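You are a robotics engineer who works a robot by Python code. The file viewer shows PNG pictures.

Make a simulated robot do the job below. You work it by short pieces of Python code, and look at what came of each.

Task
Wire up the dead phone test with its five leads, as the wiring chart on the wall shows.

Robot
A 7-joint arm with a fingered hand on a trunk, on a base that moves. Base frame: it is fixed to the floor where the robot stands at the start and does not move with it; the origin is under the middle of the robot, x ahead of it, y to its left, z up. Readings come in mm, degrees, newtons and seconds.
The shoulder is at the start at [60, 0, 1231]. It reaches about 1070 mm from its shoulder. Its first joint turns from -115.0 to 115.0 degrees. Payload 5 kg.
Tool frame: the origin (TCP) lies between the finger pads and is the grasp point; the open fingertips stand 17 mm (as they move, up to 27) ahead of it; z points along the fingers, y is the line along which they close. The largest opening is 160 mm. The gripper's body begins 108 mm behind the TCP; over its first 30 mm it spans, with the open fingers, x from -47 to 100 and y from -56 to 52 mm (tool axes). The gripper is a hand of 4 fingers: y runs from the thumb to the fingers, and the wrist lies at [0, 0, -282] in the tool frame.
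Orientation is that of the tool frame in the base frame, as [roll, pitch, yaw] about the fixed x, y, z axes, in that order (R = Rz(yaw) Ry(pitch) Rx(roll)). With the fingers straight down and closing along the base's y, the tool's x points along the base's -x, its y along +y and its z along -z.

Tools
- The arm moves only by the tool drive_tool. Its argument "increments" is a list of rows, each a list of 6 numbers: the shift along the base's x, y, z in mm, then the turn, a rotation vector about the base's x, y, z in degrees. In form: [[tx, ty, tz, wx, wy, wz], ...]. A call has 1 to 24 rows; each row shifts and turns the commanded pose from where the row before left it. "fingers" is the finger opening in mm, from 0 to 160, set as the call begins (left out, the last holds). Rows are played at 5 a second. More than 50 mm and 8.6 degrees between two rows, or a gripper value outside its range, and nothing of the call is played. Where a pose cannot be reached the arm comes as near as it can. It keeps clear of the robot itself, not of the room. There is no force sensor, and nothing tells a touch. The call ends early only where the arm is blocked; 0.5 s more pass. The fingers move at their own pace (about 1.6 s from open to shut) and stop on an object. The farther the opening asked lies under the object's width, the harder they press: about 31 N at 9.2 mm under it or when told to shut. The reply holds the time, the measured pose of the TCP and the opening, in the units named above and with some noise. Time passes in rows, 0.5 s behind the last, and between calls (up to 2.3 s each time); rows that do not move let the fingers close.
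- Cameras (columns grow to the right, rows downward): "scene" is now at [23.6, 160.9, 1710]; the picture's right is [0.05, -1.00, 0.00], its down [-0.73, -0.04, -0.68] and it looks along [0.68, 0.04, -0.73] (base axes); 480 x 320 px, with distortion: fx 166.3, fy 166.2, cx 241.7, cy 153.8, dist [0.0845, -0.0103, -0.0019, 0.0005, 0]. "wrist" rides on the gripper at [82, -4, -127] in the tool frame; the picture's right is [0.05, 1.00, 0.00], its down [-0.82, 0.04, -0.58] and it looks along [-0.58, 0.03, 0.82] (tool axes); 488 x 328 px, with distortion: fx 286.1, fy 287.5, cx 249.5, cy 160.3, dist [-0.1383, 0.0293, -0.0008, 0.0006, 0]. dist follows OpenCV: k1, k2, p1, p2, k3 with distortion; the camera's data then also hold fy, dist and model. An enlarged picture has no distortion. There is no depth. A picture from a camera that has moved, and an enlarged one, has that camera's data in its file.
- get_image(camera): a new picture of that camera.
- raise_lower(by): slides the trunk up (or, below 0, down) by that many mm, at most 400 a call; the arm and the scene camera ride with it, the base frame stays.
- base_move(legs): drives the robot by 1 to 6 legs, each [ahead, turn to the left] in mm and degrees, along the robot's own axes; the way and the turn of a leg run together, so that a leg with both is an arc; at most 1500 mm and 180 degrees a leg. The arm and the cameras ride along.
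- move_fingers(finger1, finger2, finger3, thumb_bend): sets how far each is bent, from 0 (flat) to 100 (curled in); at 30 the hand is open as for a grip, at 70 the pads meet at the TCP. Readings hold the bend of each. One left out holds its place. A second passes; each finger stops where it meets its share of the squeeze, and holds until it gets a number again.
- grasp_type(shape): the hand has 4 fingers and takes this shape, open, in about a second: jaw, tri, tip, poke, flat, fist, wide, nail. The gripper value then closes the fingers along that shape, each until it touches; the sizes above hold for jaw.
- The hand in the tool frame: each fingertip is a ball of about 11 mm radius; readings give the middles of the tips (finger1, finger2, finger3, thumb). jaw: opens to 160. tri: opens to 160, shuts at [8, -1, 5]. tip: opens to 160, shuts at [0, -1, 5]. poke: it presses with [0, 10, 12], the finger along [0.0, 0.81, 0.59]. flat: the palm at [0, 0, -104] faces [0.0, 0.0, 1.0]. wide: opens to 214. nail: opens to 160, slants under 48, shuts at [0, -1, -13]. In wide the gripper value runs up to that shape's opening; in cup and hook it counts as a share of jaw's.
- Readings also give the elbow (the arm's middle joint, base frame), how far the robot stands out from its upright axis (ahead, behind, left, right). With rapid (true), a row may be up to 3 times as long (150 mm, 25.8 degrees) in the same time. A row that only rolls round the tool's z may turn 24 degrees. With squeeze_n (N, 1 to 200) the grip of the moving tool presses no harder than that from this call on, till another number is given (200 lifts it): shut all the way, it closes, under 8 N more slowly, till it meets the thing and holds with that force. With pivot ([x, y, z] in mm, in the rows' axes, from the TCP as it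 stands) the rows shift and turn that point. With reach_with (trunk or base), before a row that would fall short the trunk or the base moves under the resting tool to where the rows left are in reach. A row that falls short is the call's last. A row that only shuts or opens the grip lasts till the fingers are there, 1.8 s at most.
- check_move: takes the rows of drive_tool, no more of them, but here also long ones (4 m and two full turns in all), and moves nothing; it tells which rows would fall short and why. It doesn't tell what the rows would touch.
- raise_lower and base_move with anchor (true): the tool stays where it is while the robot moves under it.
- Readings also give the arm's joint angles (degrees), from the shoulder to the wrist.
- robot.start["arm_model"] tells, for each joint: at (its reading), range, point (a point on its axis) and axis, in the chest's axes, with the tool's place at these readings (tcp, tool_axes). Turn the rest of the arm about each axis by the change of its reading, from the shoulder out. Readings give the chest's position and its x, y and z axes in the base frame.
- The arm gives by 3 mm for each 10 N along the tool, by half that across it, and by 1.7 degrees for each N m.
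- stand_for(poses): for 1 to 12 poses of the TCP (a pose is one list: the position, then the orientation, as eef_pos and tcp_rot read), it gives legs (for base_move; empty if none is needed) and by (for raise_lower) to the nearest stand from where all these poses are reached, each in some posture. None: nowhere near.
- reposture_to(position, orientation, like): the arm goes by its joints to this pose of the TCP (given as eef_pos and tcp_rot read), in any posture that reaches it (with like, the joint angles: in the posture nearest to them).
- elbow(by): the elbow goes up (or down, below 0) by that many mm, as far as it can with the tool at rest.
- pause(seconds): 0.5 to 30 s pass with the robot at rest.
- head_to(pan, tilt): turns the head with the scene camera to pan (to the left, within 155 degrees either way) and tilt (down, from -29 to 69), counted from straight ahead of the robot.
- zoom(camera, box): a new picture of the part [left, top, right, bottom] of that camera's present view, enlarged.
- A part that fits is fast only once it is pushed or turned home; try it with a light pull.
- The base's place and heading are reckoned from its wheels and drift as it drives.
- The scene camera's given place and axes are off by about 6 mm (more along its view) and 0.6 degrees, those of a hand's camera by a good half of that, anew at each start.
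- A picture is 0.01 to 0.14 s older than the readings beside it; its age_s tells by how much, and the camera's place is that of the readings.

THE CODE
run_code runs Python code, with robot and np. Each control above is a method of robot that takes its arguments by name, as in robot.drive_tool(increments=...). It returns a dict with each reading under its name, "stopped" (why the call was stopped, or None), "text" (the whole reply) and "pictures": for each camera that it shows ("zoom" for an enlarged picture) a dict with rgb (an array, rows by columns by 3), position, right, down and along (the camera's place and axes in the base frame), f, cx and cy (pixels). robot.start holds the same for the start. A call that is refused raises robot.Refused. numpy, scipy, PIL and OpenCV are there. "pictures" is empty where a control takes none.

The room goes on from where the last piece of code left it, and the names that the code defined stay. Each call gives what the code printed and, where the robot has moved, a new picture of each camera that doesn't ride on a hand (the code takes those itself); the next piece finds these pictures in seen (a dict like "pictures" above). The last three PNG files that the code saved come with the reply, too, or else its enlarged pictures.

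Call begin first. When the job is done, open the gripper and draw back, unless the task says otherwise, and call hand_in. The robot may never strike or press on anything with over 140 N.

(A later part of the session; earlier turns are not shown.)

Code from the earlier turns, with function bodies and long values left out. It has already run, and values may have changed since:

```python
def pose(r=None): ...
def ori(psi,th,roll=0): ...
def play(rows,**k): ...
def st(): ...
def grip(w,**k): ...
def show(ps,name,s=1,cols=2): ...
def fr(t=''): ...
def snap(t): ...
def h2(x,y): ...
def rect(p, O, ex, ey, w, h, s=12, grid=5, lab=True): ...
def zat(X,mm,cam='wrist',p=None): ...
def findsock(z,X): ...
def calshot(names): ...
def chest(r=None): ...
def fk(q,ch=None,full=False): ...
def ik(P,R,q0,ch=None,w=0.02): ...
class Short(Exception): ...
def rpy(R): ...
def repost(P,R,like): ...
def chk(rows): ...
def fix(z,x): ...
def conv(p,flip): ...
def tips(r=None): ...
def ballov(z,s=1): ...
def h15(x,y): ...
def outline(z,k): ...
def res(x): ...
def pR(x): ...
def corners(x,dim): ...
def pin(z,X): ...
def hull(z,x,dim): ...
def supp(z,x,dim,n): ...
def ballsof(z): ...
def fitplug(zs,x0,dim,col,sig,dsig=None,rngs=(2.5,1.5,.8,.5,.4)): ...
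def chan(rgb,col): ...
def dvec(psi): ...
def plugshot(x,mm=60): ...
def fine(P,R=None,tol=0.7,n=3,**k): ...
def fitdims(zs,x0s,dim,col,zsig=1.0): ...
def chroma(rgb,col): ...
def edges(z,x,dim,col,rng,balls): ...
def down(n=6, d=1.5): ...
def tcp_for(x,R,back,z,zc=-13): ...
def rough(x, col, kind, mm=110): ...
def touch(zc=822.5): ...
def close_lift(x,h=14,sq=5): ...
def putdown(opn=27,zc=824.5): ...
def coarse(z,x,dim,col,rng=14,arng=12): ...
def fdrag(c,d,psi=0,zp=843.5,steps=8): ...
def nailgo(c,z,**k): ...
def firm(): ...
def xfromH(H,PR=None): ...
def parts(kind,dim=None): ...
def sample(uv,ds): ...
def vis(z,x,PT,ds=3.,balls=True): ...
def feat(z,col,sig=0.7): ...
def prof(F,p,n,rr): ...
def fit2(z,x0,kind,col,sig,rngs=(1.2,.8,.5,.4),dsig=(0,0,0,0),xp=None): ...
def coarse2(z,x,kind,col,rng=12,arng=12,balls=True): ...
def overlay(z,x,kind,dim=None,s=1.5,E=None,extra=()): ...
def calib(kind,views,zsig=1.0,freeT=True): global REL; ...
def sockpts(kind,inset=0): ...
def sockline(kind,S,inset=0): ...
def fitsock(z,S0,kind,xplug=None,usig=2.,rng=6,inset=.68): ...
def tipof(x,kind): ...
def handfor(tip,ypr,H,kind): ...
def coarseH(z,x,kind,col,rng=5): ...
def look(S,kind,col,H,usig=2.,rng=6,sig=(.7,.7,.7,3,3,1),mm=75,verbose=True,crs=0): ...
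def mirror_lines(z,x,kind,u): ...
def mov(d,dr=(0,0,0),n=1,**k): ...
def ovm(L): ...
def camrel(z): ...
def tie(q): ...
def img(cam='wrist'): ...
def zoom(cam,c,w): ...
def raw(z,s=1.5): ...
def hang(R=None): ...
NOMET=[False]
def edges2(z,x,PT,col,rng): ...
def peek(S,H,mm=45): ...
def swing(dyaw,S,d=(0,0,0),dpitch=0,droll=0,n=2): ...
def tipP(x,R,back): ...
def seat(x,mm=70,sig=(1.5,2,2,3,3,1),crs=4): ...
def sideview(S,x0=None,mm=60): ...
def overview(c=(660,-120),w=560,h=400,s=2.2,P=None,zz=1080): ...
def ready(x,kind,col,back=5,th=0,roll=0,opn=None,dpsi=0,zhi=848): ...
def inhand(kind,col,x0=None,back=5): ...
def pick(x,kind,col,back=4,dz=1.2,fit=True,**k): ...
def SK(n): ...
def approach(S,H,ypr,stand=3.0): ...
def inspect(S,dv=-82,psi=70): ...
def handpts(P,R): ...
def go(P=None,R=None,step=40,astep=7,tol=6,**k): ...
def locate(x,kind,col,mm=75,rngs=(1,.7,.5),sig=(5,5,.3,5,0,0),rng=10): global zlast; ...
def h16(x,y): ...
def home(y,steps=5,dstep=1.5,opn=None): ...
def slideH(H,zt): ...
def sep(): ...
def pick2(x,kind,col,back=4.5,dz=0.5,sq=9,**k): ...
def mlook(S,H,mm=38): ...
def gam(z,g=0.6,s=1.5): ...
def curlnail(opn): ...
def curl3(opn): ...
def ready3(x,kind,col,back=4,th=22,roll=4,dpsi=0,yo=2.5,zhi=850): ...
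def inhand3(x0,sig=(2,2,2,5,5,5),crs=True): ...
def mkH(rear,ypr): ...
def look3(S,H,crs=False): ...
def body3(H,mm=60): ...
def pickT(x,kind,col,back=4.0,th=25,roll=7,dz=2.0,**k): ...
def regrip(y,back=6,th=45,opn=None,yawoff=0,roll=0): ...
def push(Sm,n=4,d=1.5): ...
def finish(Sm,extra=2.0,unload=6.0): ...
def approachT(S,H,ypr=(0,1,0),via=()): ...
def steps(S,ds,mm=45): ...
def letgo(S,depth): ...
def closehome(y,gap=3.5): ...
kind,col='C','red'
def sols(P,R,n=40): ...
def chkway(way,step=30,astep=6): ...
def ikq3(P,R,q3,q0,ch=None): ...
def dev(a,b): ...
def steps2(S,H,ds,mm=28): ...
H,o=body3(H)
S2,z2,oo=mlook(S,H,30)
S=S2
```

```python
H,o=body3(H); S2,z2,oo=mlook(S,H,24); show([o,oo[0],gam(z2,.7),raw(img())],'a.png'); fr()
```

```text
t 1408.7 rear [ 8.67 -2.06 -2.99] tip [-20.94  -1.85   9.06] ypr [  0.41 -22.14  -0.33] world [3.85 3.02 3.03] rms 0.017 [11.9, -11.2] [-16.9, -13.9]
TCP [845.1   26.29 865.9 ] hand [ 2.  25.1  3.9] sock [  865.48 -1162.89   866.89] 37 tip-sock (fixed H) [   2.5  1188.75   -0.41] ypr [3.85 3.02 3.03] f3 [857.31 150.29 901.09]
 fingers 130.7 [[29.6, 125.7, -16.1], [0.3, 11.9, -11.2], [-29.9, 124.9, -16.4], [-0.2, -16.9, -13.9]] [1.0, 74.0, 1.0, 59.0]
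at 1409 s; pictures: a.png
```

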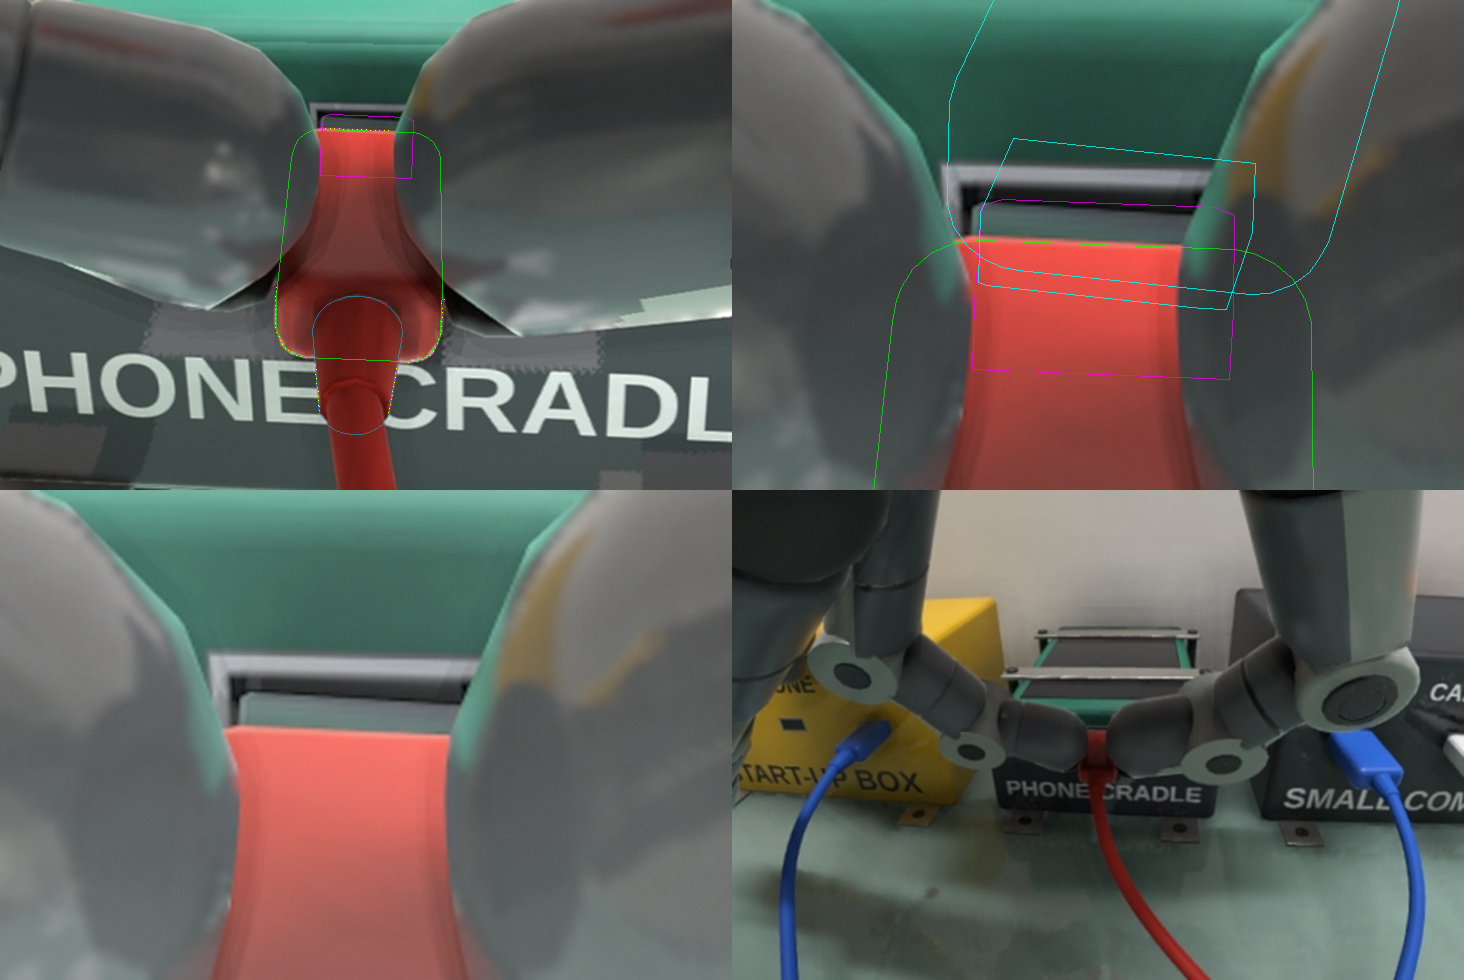

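```python
steps2(S,H,[[0.3,0,0.8],[1.2,0,0]]); H,o=body3(H); print(tips()[2])
```

```text
[845.32  26.32 866.4 ] [ 2.  25.   3.7] sep 28.8 dz -2.7 tip-S [ 2.72 -0.46  1.18]
[847.09  27.52 867.5 ] [ 1.9 25.1  3.9] sep 28.8 dz -2.7 tip-S [4.49 0.73 2.32]
t 1410.4 rear [10.67 -1.97 -3.98] tip [-19.68  -2.     6.08] ypr [ -0.06 -18.35  -0.54] world [3.08 6.79 3.05] rms 0.031 [11.9, -11.2] [-16.9, -13.9]
[860.2  152.67 902.34]
at 1410 s; pictures: scene, a.png
```

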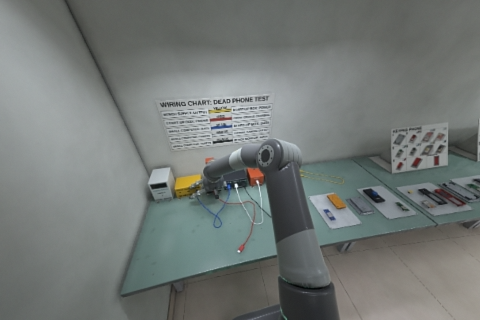

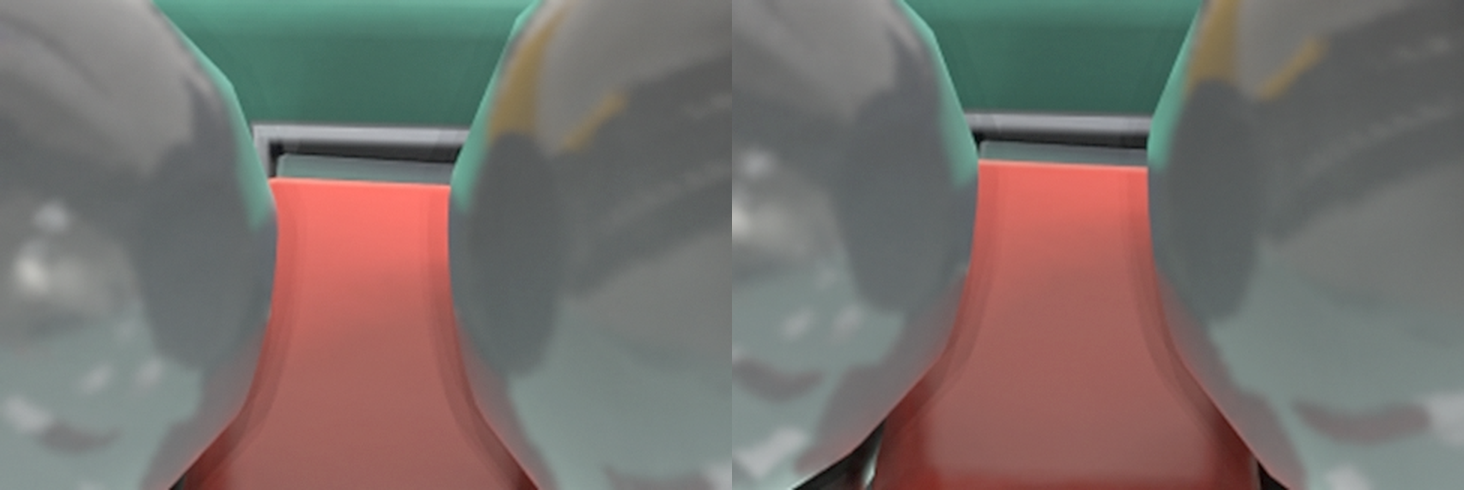

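```python
x0=xfromH(H); x0[4]=2; x0[:3]+=[-1,0,1.]
z=zat(x0[:3]+pR(x0)[:,0]*12,50); NOMET[0]=True
try:
    for sg in ([2,1,1,2,3,4],[2,1,1,2,.3,4]):
        xh,_,rms,E=fit2(z,x0,kind,col,sg,rngs=(1.5,1.0,.6,.4)); print(xh,tipof(xh,kind),rms)
finally: NOMET[0]=False
show([overlay(z,xh,kind,E=E),gam(z,.7),gam(zat(S-[2,0,0],18),.7),raw(img())],'a.png'); print(pose()[0],hang())
```

```text
[834.7   24.77 867.7    3.73  -0.42   3.59] [866.61  26.85 867.47] 0.017643974320553132
[834.91  24.8  867.52   3.74  -0.14   3.81] [866.82  26.89 867.44] 0.02064294935565932
[847.09  27.52 867.5 ] [ 1.9 25.1  3.9]
at 1410 s; pictures: a.png
```

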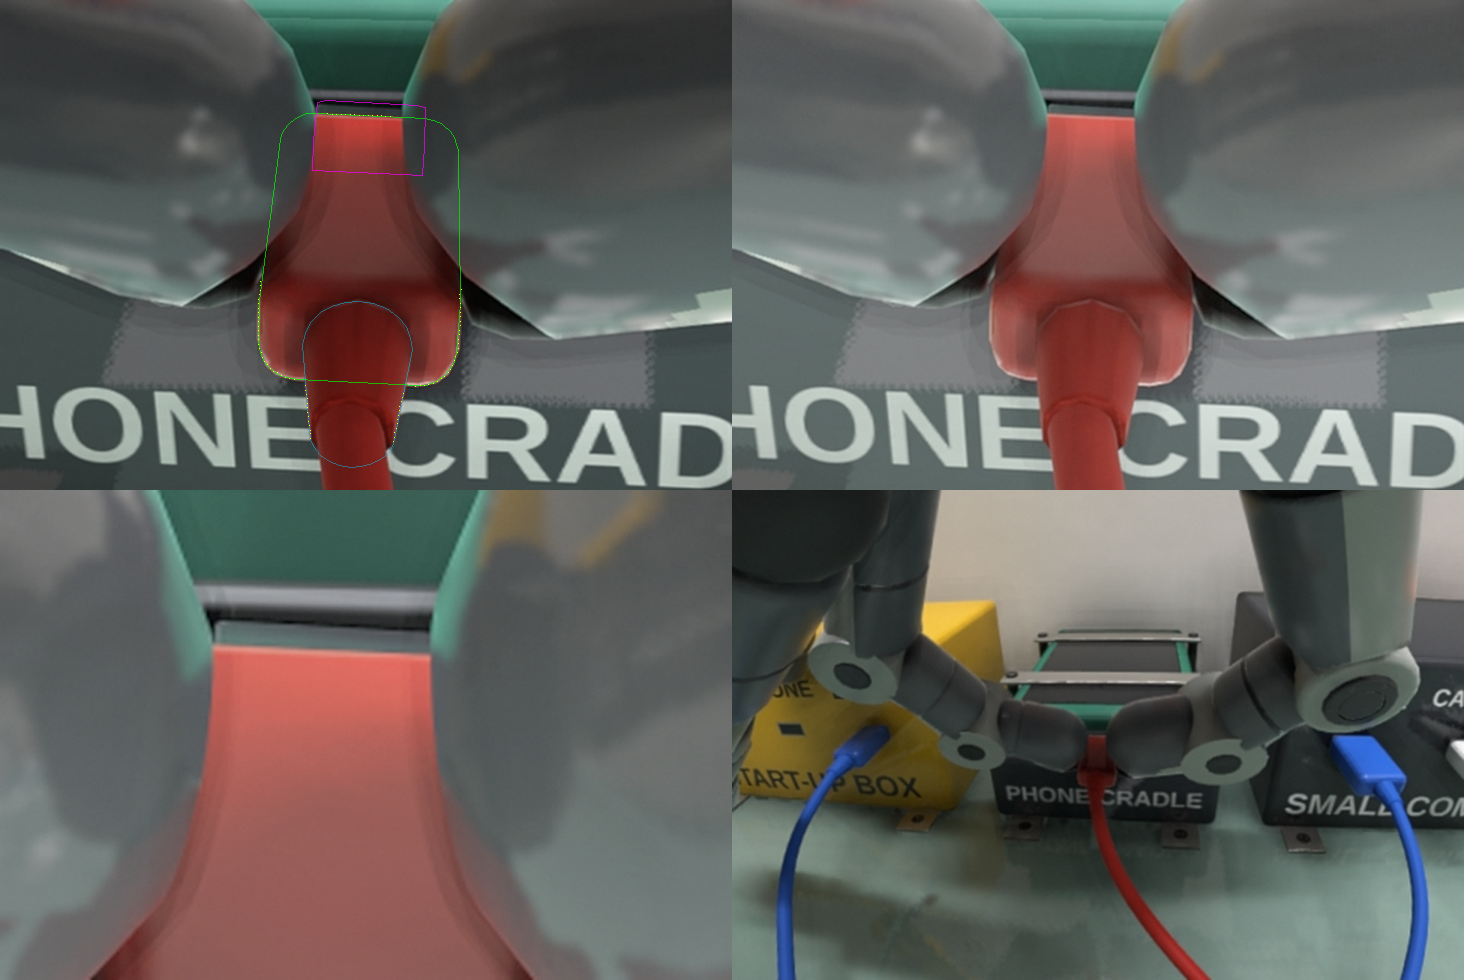

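```python
def freefit(x0,sg=(2,1,1,2,3,4),mm=50):
    z=zat(x0[:3]+pR(x0)[:,0]*12,mm); NOMET[0]=True
    try: xh,_,rms,E=fit2(z,x0,kind,col,list(sg),rngs=(1.5,1.0,.6,.4))
    finally: NOMET[0]=False
    print('TCP',pose()[0],hang(),'plug',xh,'tip',tipof(xh,kind),'%.3f'%rms,'f3',tips()[2],sep()); return xh,z
ims=[]
swing(0,tipof(xh,kind),d=[-0.5,0,0],droll=-2.0,n=2); xh,z=freefit(xh); ims+=[gam(z,.7),gam(zat(S-[2,0,0],18),.7)]
mov([1.5,0,-0.3]); xh,z=freefit(xh); ims+=[gam(z,.7),gam(zat(S-[2,0,0],18),.7)]
show(ims,'a.png')
```

```text
TCP [846.81  27.62 867.7 ] [ 2.9 24.9  1.6] plug [835.03  25.01 867.48   3.48  -0.79   0.96] tip [866.94  26.95 867.04] 0.014 f3 [858.34 156.   900.39] sep 28.8 dz -2.7
TCP [847.95  27.87 865.5 ] [ 2.8 24.8  1.5] plug [835.08  25.2  865.24   3.64   1.5    1.33] tip [866.98  27.23 866.08] 0.012 f3 [857.91 159.69 901.32] sep 28.8 dz -2.7
at 1412 s; pictures: scene, a.png
```

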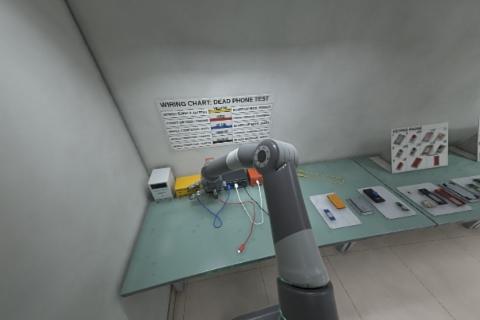

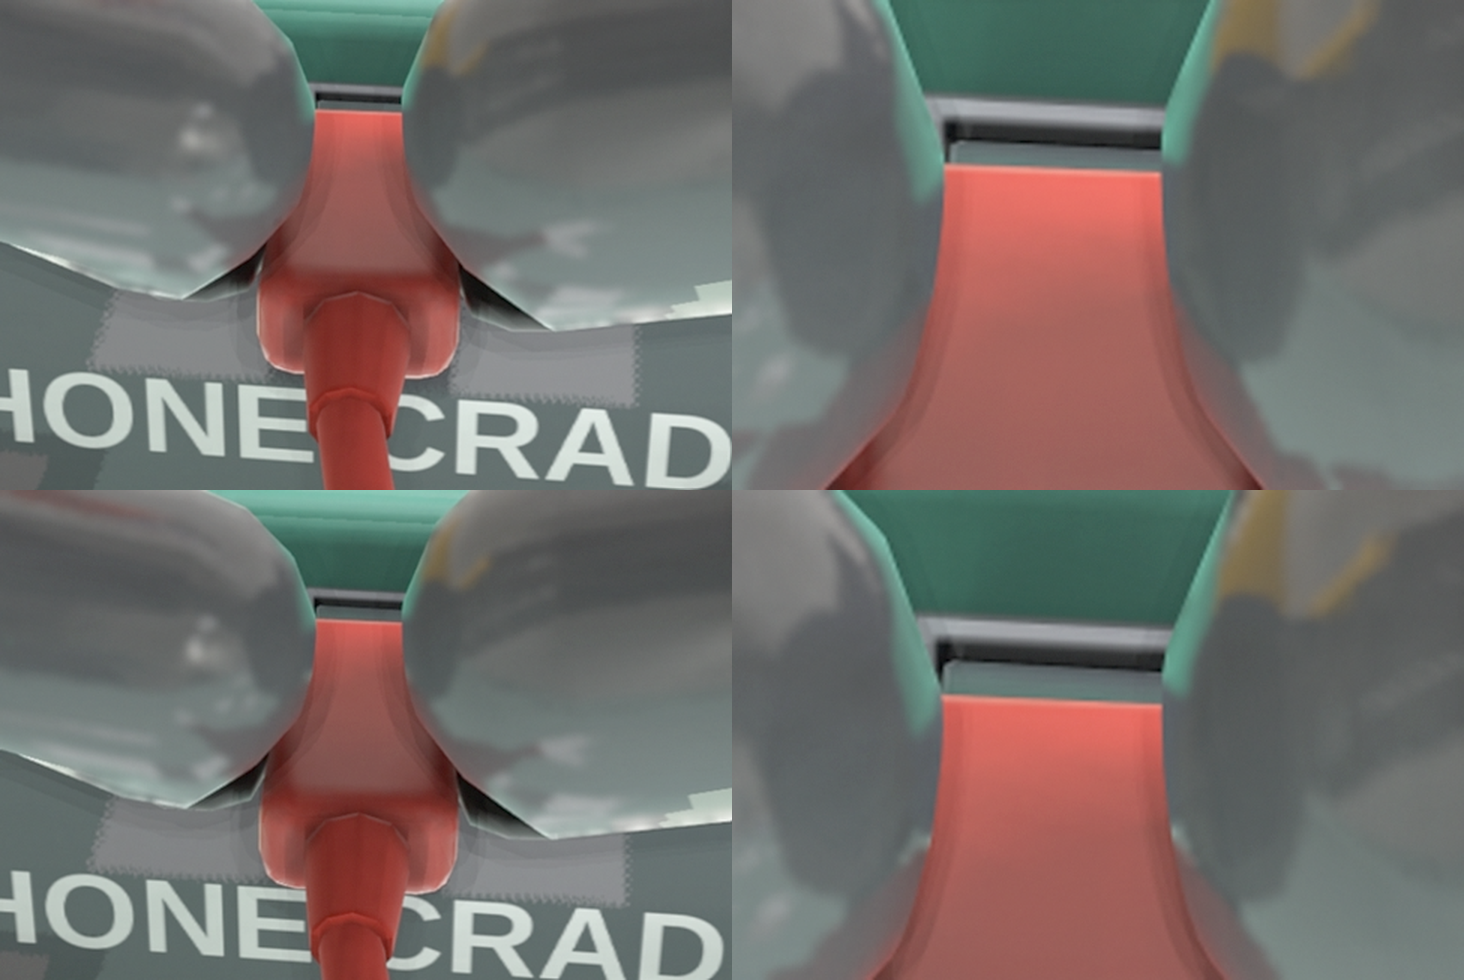

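```python
ims=[]
for d in ([-2.5,0,0.8],[-2.5,0,0]):
    mov(d); xh,z=freefit(xh+np.r_[-0.8,0,0,0,0,0]); ims+=[gam(z,.7),gam(zat(S-[2,0,0],18),.7)]
show(ims,'a.png')
```

```text
TCP [847.35  26.7  865.9 ] [ 2.8 24.9  1.5] plug [834.79  24.04 865.36   3.86   1.03   1.72] tip [866.69  26.2  865.94] 0.012 f3 [857.24 158.52 901.75] sep 28.8 dz -2.7
TCP [844.03  27.49 866.2 ] [ 2.8 24.9  1.5] plug [831.78  24.85 865.5    3.65   1.2    0.76] tip [863.69  26.88 866.17] 0.012 f3 [853.92 159.3  902.05] sep 28.8 dz -2.7
at 1413 s; pictures: scene, a.png
```

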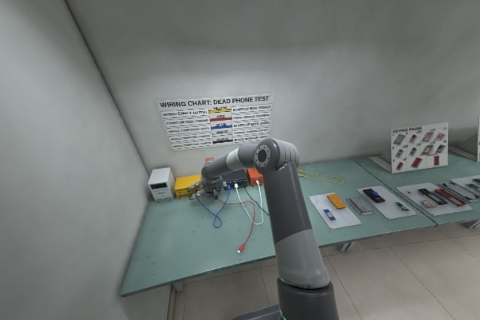

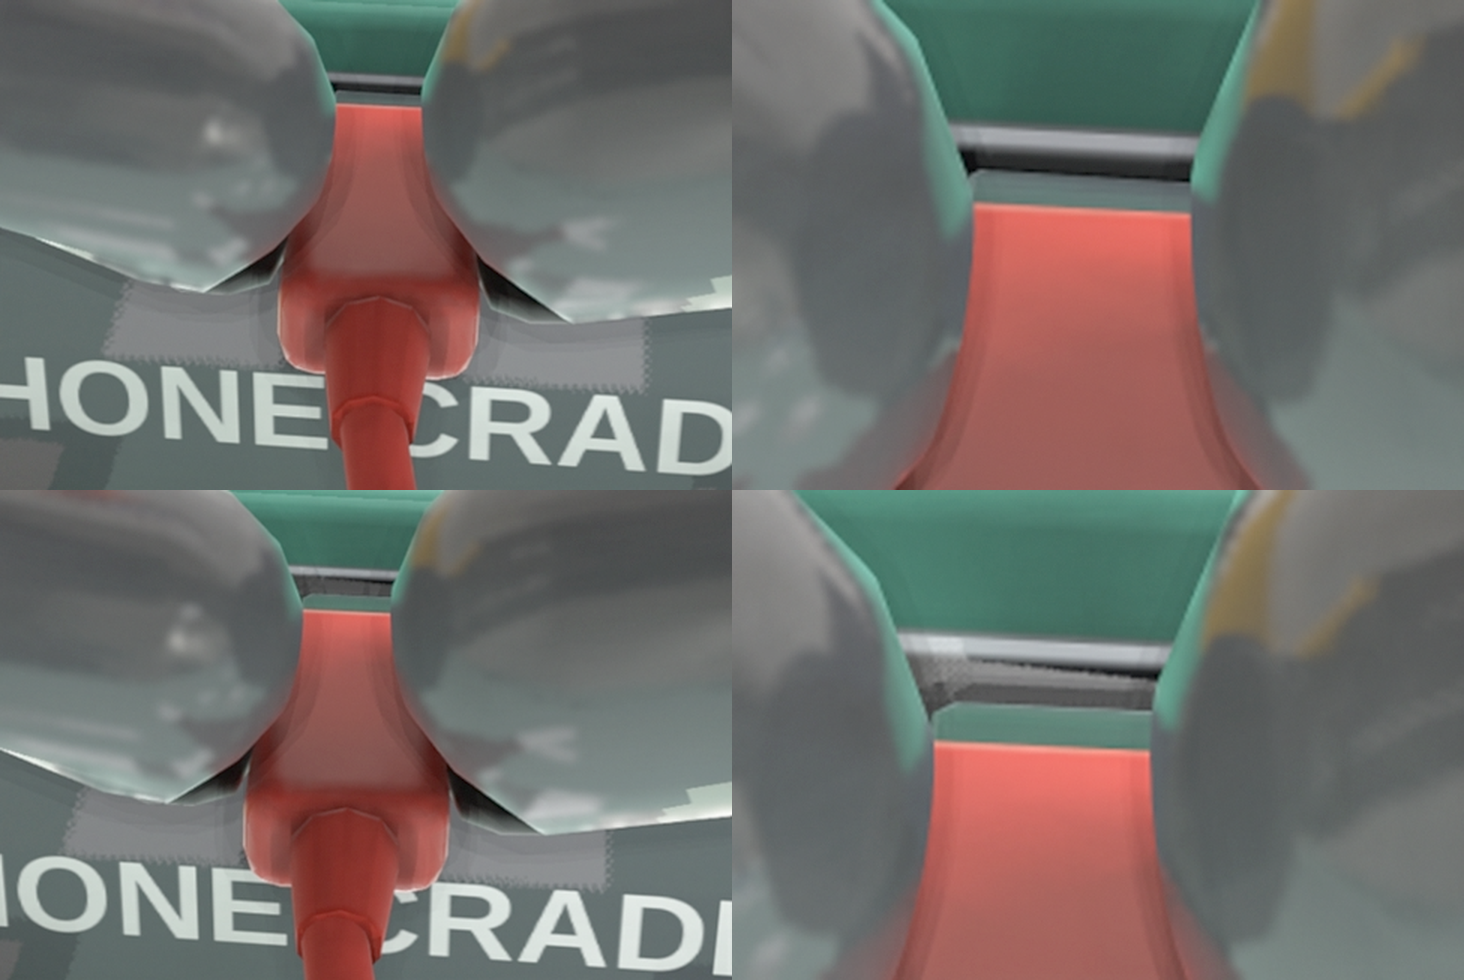

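```python
P,R=pose(); H=(R.T@(xh[:3]-P),R.T@pR(xh))
mov([-20,0,0],n=3)
P,R=handfor([803,33,845],(3,0,4),H,kind); go(P,R,step=8,astep=3); p=img(); st(); print(tips())
show([raw(p),rect(p,[780,30,824],[0,-1,0],[1,0,0],240,160,3,20)],'a.png')
```

```text
P [784.23  32.1  844.1 ] z [ 0.4   0.1  -0.91] y [-0.05  1.    0.08] w 130.7 q [5.8, 45.3, 27.0, 102.3, 126.1, -23.3, 158.4] elb [ 441.71 -154.21 1383.4 ] chest [  82.56 -138.33 1135.3 ]
[[744.64 155.35 857.45]
 [778.94  42.87 855.2 ]
 [796.49 161.51 887.25]
 [779.72  13.95 855.47]]
at 1416 s; pictures: scene, a.png
```

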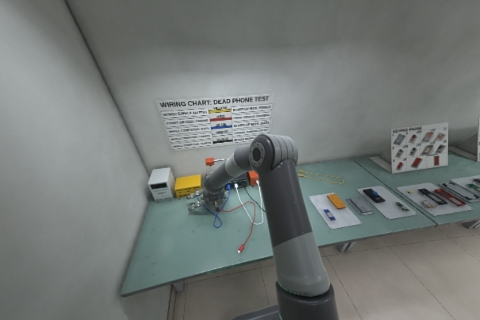

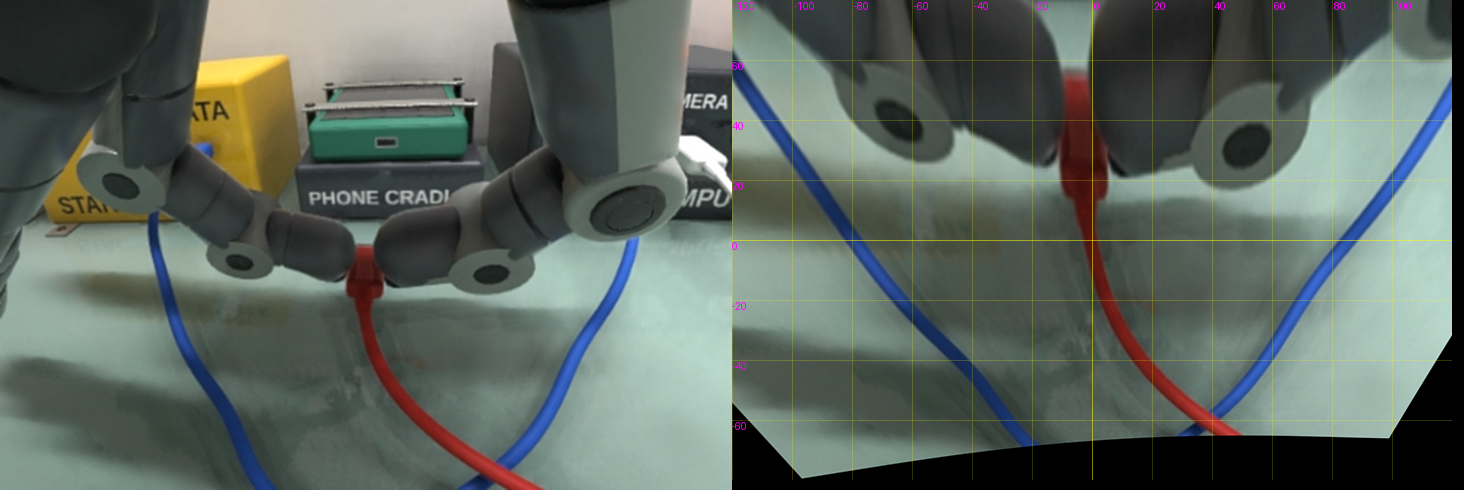

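```python
mov([0,-3,-10],n=3); touch(825.0); a=gam(zat(pose()[0],70))
grip(23.5,squeeze_n=200); mov([-3,0,10],n=2); mov([-10,0,30],n=3)
x,rms,o=locate([772,28,0,10,0,0],kind,col); print(x,rms); xC=x.copy()
show([a,o,raw(img())],'a.png')
```

```text
touch z 825.6 roll 4.86
[775.73  24.89 823.37  24.27   0.     0.  ] 0.03718312424382977
at 1422 s; pictures: scene, a.png
```

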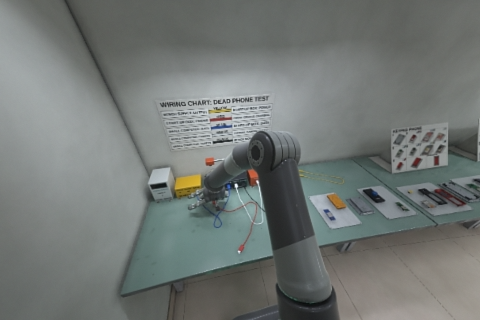

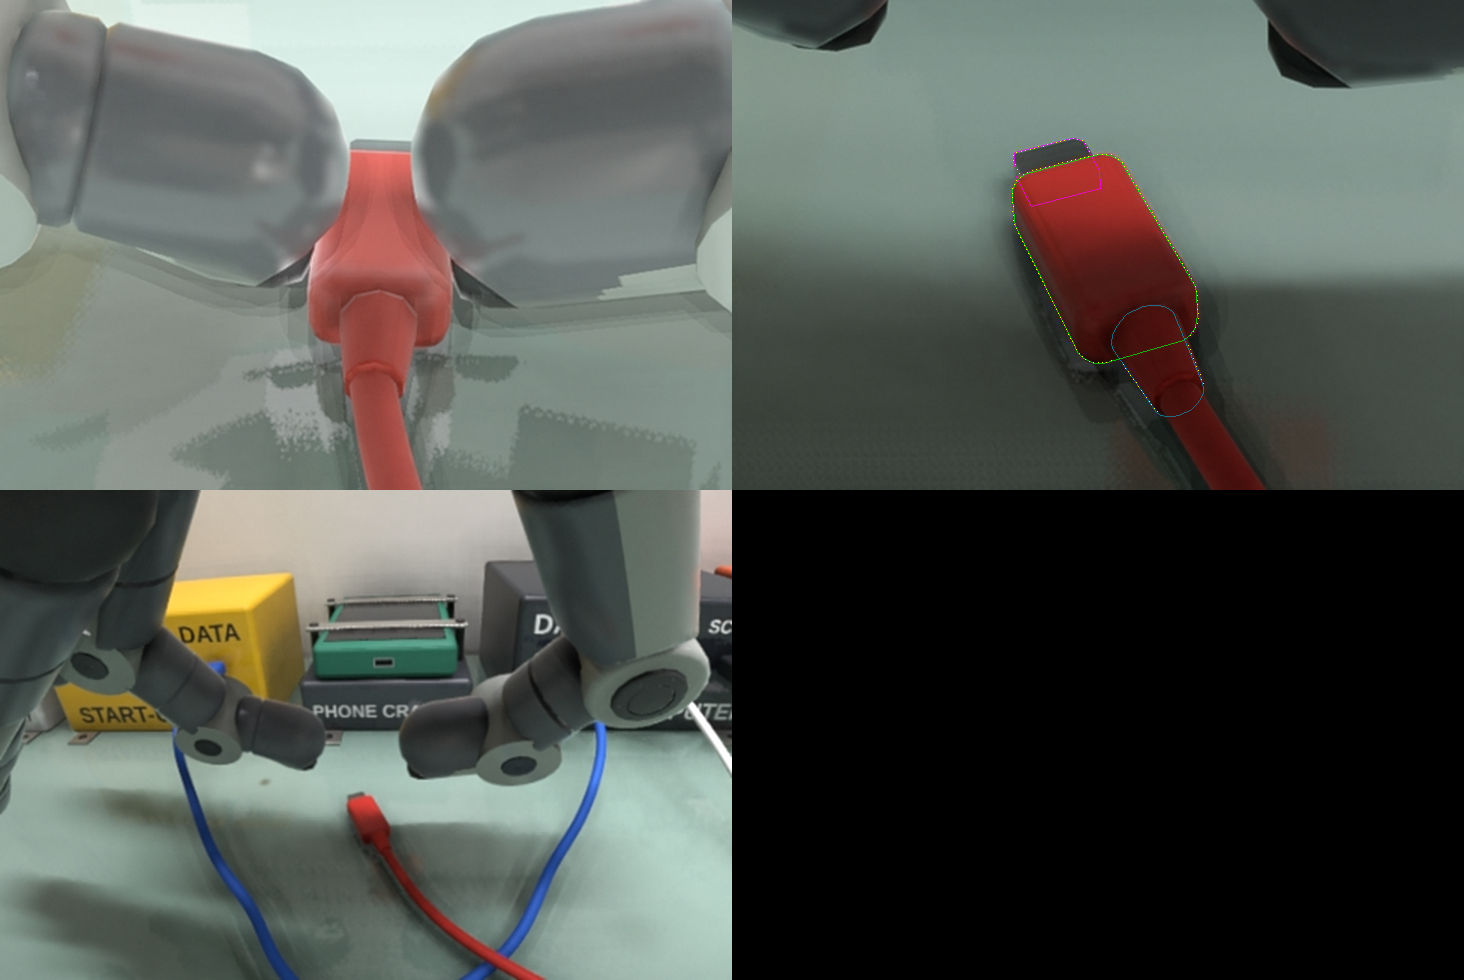

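```python
go([720,10,980],ori(10,20,4))
P=np.array([720,10,980.]); R=ori(20,24,5)
q,e=ik(P,R,[20,55,50,100,-60,40,-40]); print(q,e)
repost(P,R,q); st()
way=[(tcp_for(xC,ori(24,27,7),4,824),ori(24,27,7)),(np.array([846,26,867.]),ori(3,25,6))]; print(chkway(way))
```

```text
[ 40.79  38.5   65.11 113.17 -63.13  38.69 -65.88] 0.008683503547961092
P [719.76   9.7  980.8 ] z [ 0.36  0.21 -0.91] y [-0.34  0.94  0.08] w 23.2 q [39.9, 37.6, 63.8, 113.0, -61.4, 37.9, -66.7] elb [ 355.54 -273.83 1429.2 ] chest [  82.05 -137.   1135.9 ]
(10, None)
at 1430 s; pictures: scene
```

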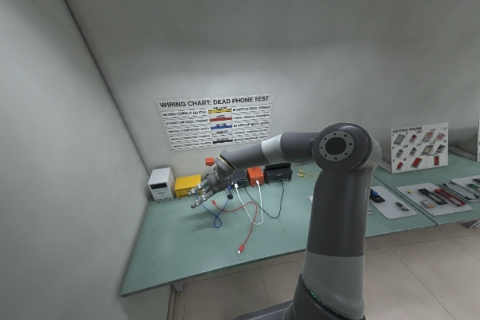

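```python
H=pickT(xC,kind,col,back=4.0,th=26,roll=7,dz=2.0); st()
```

```text
loc [777.05  25.58 822.78  24.12   0.     0.  ] 0.024007781290687612
loc [775.32  26.09 824.86  24.1    0.     0.  ] 0.030395160476916663 off [-1.13  0.2 ]
loc [775.83  26.17 823.78  24.26   0.     0.  ] 0.03161127746779305 off [-0.36  0.2 ]
touch z 823.7 roll 7.02
shut nail 5.3 [[29.9, 110.2, -3.7], [0.7, 10.8, -11.5], [-30.6, 102.3, 2.1], [-0.8, -18.0, -13.8]] [14.0, 74.0, 22.0, 58.0]
lift nail 4.2 [[30.2, 105.7, -1.1], [-0.3, 11.0, -10.4], [-30.5, 106.7, -3.1], [-0.8, -18.0, -13.8]] [18.0, 74.0, 17.0, 58.0]
in hand rear [ 9.47 -3.02 -4.73] tip [-19.75  -4.09   8.19] ypr [ -2.1  -23.84  -8.  ] world [775.67  24.78 835.55  21.74   1.8   -0.05] rms 0.015 sep 29.0 dz -3.4
full nail 3.5 [[30.2, 104.7, -0.7], [0.1, 10.4, -10.2], [-29.8, 104.2, -0.6], [0.4, -17.7, -12.8]] [18.0, 74.0, 19.0, 59.0]
full nail 3.3 [[30.2, 95.2, 4.6], [0.1, 10.4, -10.2], [-29.8, 94.5, 5.0], [0.4, -17.7, -12.8]] [27.0, 74.0, 27.0, 59.0]
flat fingers 132.0 [[30.2, 126.1, -16.4], [0.1, 10.4, -10.2], [-29.3, 125.9, -16.2], [0.4, -17.7, -12.8]] [0.0, 74.0, 1.0, 59.0]
t 1443.2 rear [ 9.56 -3.04 -4.64] tip [-19.71  -3.4    8.23] ypr [ -0.71 -23.74  -2.89] world [22.95  2.17  4.35] rms 0.013 [10.4, -10.2] [-17.7, -12.8]
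P [784.54  30.2  848.5 ] z [ 0.36  0.28 -0.89] y [-0.4   0.91  0.12] w 132.0 q [26.4, 54.5, 48.3, 102.3, -71.5, 26.8, -61.7] elb [ 455.65 -260.23 1334.8 ] chest [  81.89 -137.16 1135.5 ]
at 1443 s; pictures: scene, a.png
```

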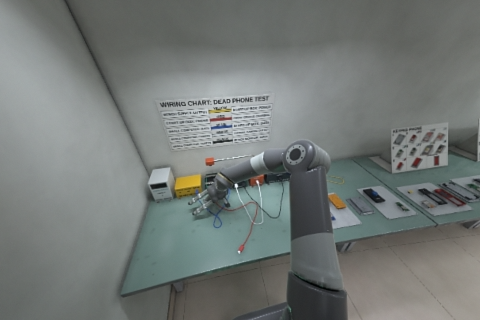

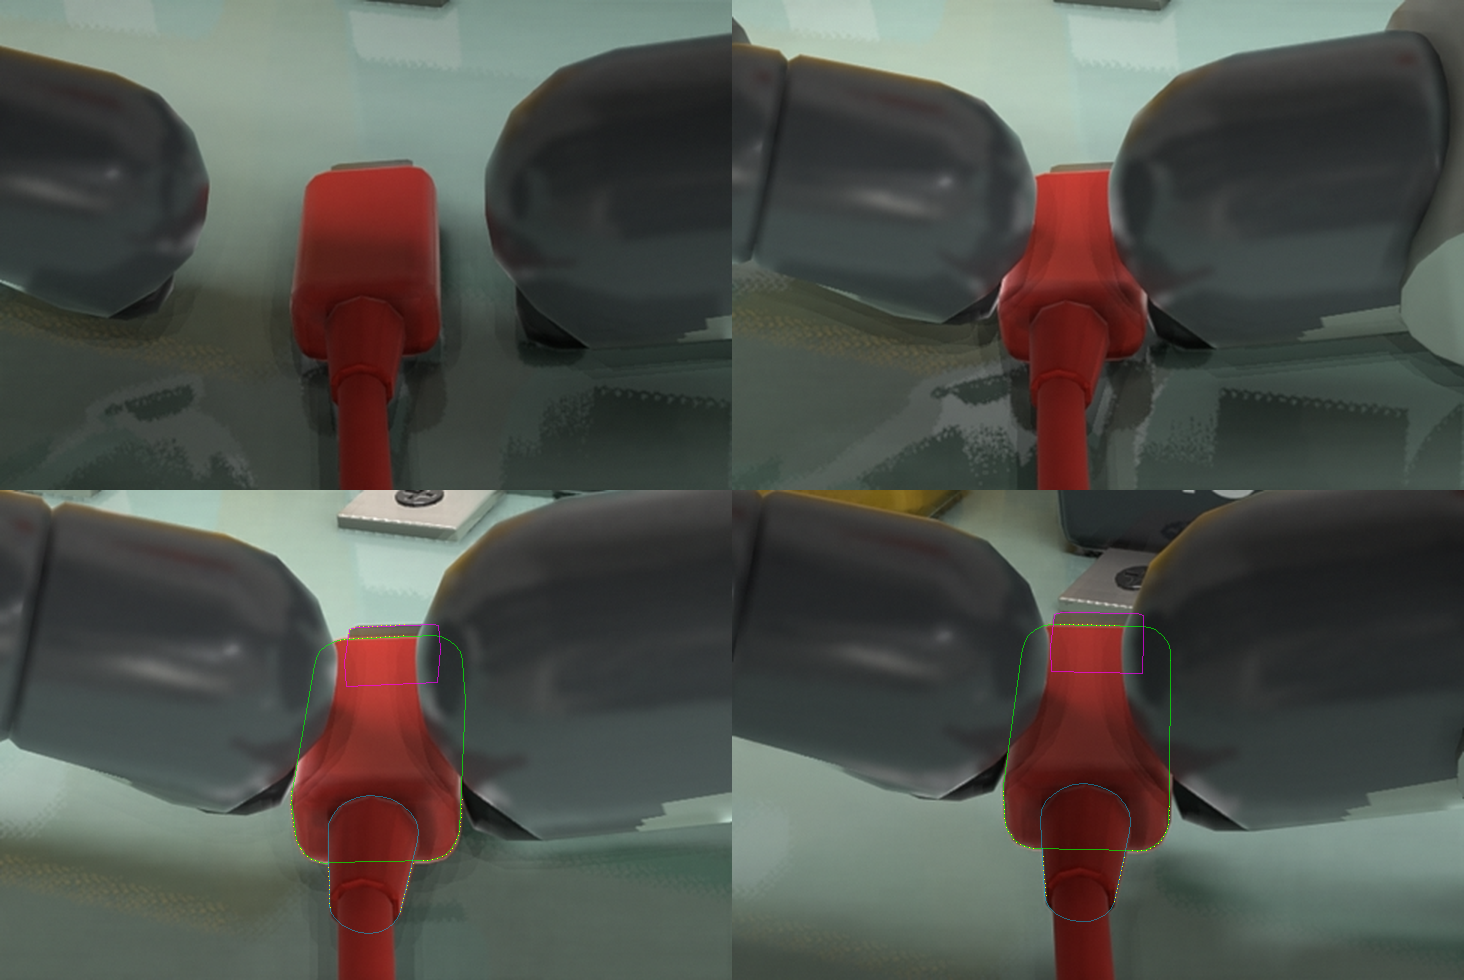

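```python
S=np.array([865.,26.4,866.2])
S,H=approachT(S,H,ypr=(3.5,1.0,2.0),via=[([812,30,868],(10,1,3))]); st(); print(tips())
```

```text
t 1445.6 rear [ 9.64 -3.09 -4.66] tip [-19.6   -3.28   8.27] ypr [ -0.38 -23.85  -1.81] world [3.85 1.11 3.07] rms 0.015 [10.4, -10.2] [-17.7, -12.8]
t 1446.7 rear [ 9.63 -3.09 -4.67] tip [-19.61  -3.3    8.26] ypr [ -0.41 -23.87  -2.68] world [3.44 0.66 1.13] rms 0.012 [10.4, -10.2] [-17.7, -12.8]
TCP [835.24  28.31 866.  ] hand [ 2.2 24.5  4. ] sock [868.34  25.79 865.3 ] 101 tip-sock (fixed H) [-11.66   0.62   1.12] ypr [3.44 0.66 1.13] f3 [846.76 153.3  900.85]
P [835.24  28.31 866.  ] z [ 0.41  0.09 -0.91] y [-0.07  1.    0.06] w 132.0 q [13.7, 51.6, 39.3, 93.2, -73.6, 35.4, -41.6] elb [ 464.46 -190.02 1352.9 ] chest [  81.96 -138.87 1134.1 ]
[[792.57 151.41 876.37]
 [830.26  37.78 875.88]
 [846.76 153.3  900.85]
 [830.8    9.57 876.33]]
at 1447 s; pictures: scene, a.png
```

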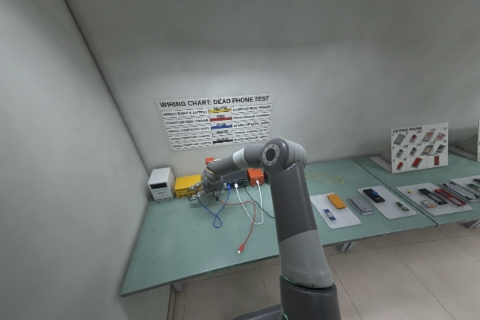

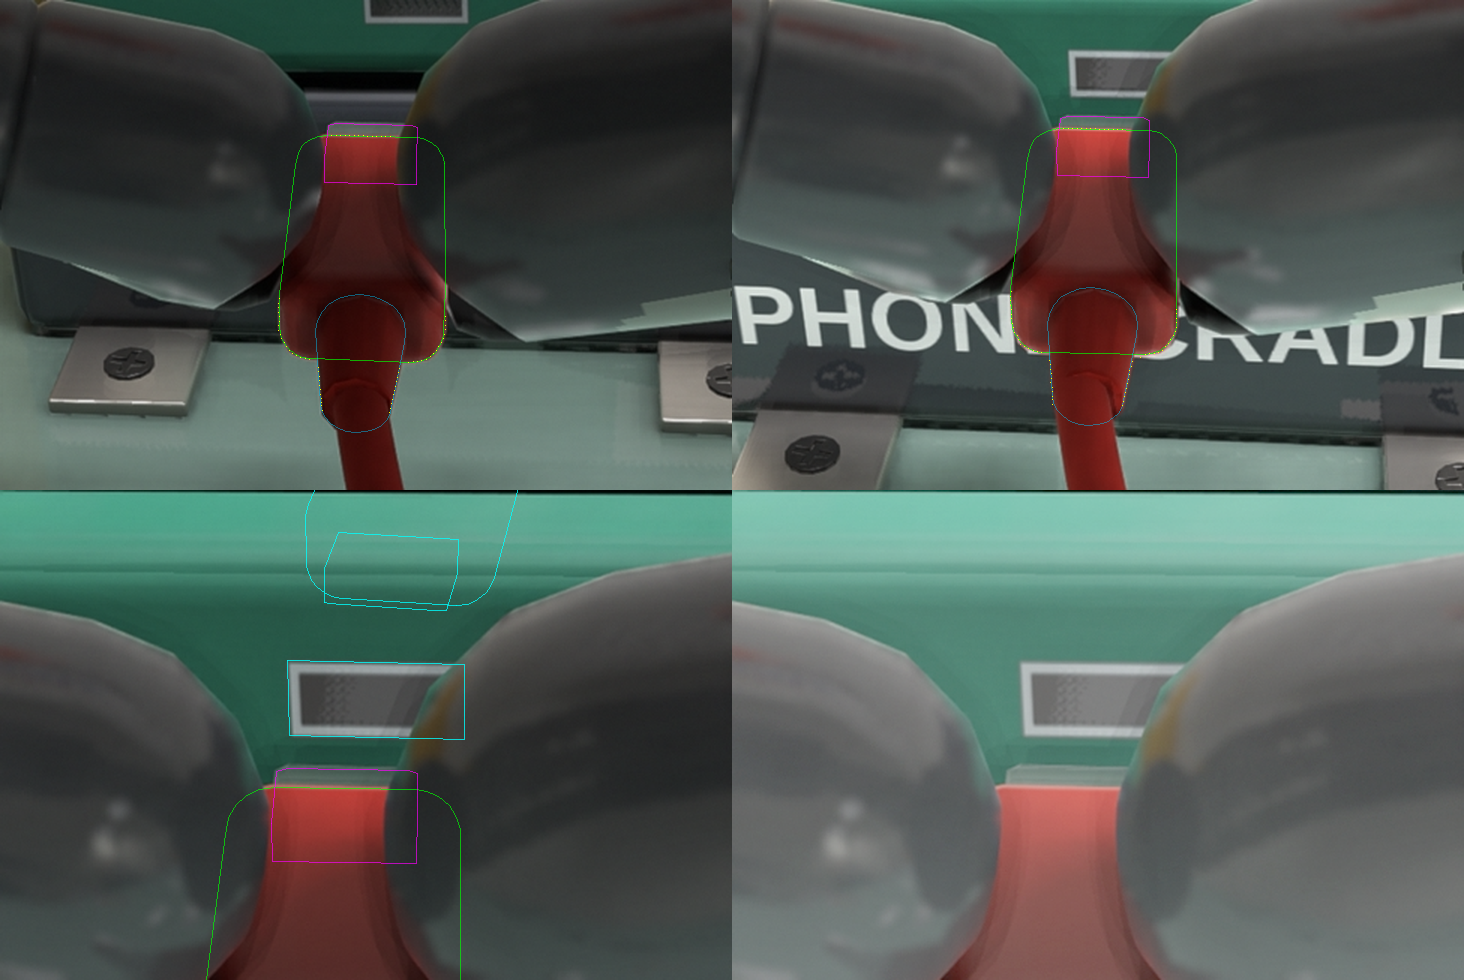

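```python
mov([8.3,-0.6,-1.0],n=2); S2,z2,oo=mlook(S,H,30); show([oo[0],gam(z2,.7)],'a.png')
```

```text
TCP [842.07  27.61 866.4 ] hand [ 2.  24.6  4.1] sock [868.34  26.53 865.35] 47 tip-sock (fixed H) [-4.83 -0.87  1.5 ] ypr [3.28 0.76 1.22] f3 [853.88 152.52 901.47]
at 1448 s; pictures: scene, a.png
```

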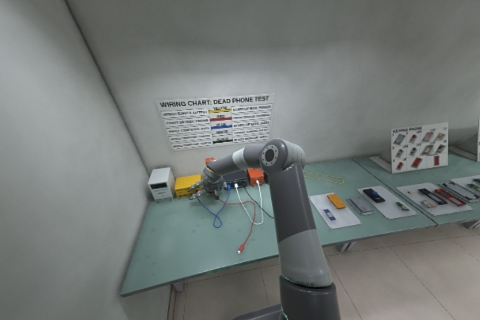

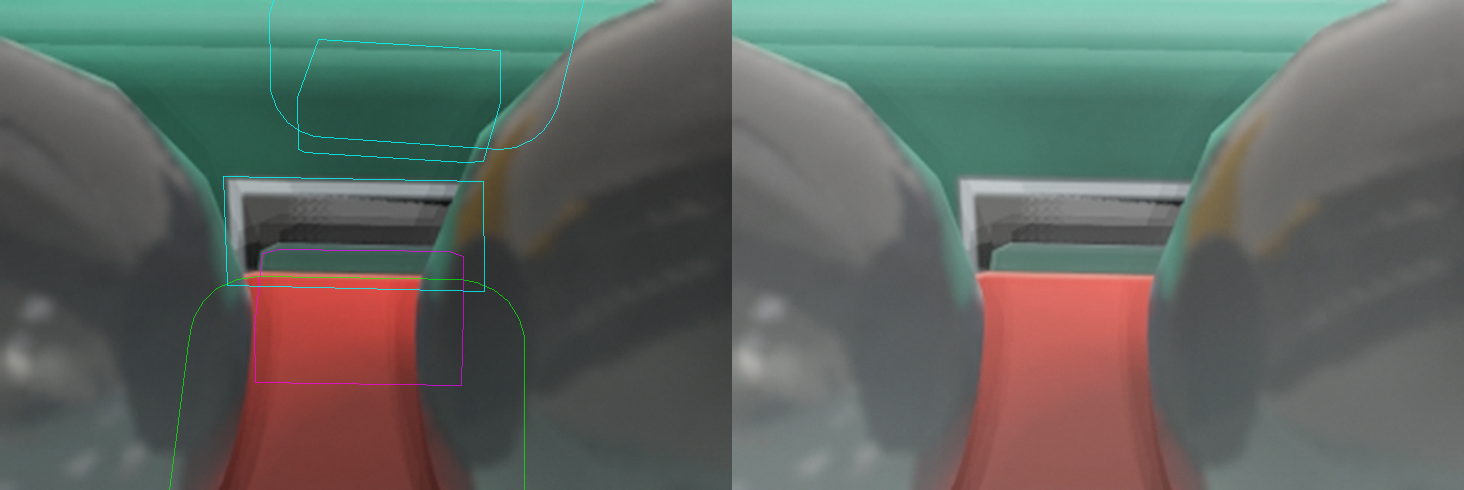

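```python
S=np.array([866.,26.4,866.3]); steps2(S,H,[[1.3,0.4,-0.6],[1.2,0,0]],mm=22)
```

```text
[842.41  27.71 865.8 ] [ 2.2 24.6  4.1] sep 28.1 dz -2.6 tip-S [-2.14 -0.57 -0.05]
[844.63  28.03 865.8 ] [ 2.2 24.6  4.1] sep 28.1 dz -2.6 tip-S [ 0.07 -0.25 -0.05]
at 1449 s; pictures: scene, a.png
```

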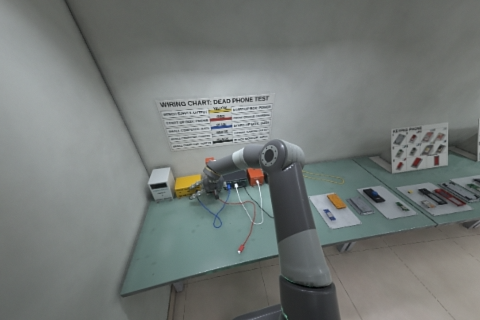

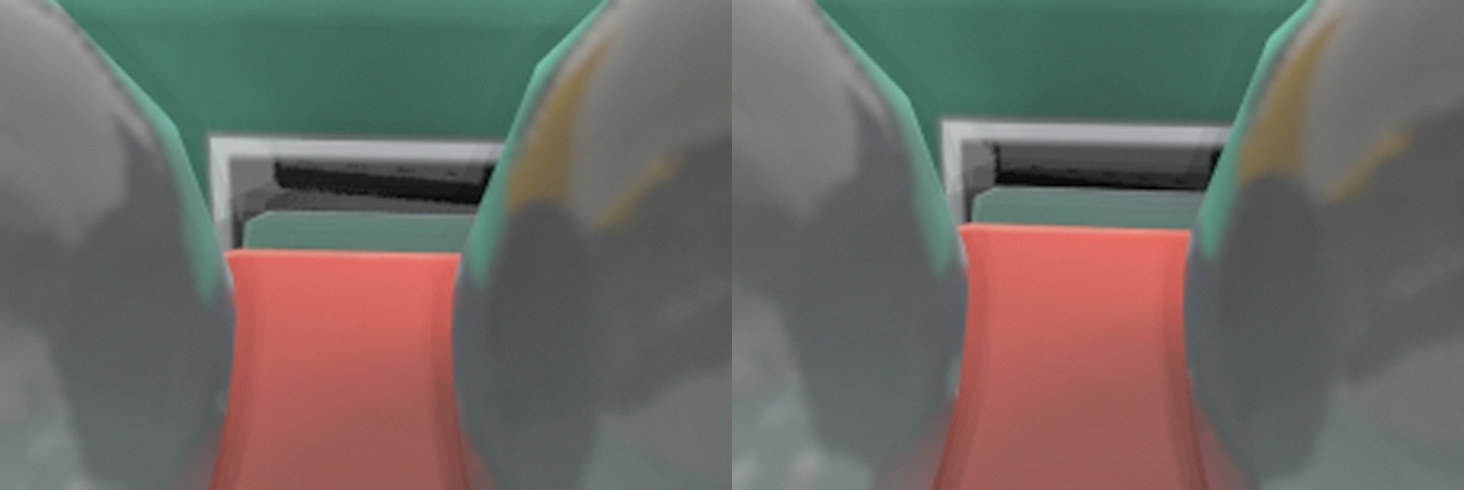

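```python
def steps3(S,xh,ds,mm=20):
    ims=[]
    for d in ds:
        mov(d); xh,z=freefit(xh+np.r_[np.array(d)*.6,0,0,0]); ims+=[gam(z,.7,1.0),gam(zat(S-[2,0,0],mm),.7,1.0)]
    show(ims[0::2]+ims[1::2],'a.png',cols=len(ds)); return xh
xh,z=freefit(xfromH(H))
xh=steps3(S,xh,[[1.5,0,-0.1],[1.3,0,0],[1.2,0,0]])
```

```text
TCP [844.63  28.03 865.8 ] [ 2.2 24.6  4.1] plug [833.65  24.11 866.09   3.61   0.83   2.27] tip [865.56  26.12 866.56] 0.013 f3 [856.01 152.98 900.87] sep 28.1 dz -2.6
TCP [845.07  28.09 866.4 ] [ 2.2 24.6  4.1] plug [834.11  24.19 866.57   3.74   0.4    2.7 ] tip [866.02  26.28 866.79] 0.011 f3 [856.45 153.04 901.47] sep 28.1 dz -2.6
TCP [847.54  27.59 866.7 ] [ 2.1 24.6  4.2] plug [836.62  23.69 866.77   3.68   0.74   3.12] tip [868.52  25.74 867.19] 0.012 f3 [859.05 152.47 901.97] sep 28.1 dz -2.6
TCP [848.01  27.74 866.6 ] [ 2.2 24.5  4.1] plug [837.1   23.85 866.67   3.61   0.85   2.97] tip [869.01  25.86 867.15] 0.013 f3 [859.45 152.7  901.65] sep 28.1 dz -2.6
at 1450 s; pictures: scene, a.png
```

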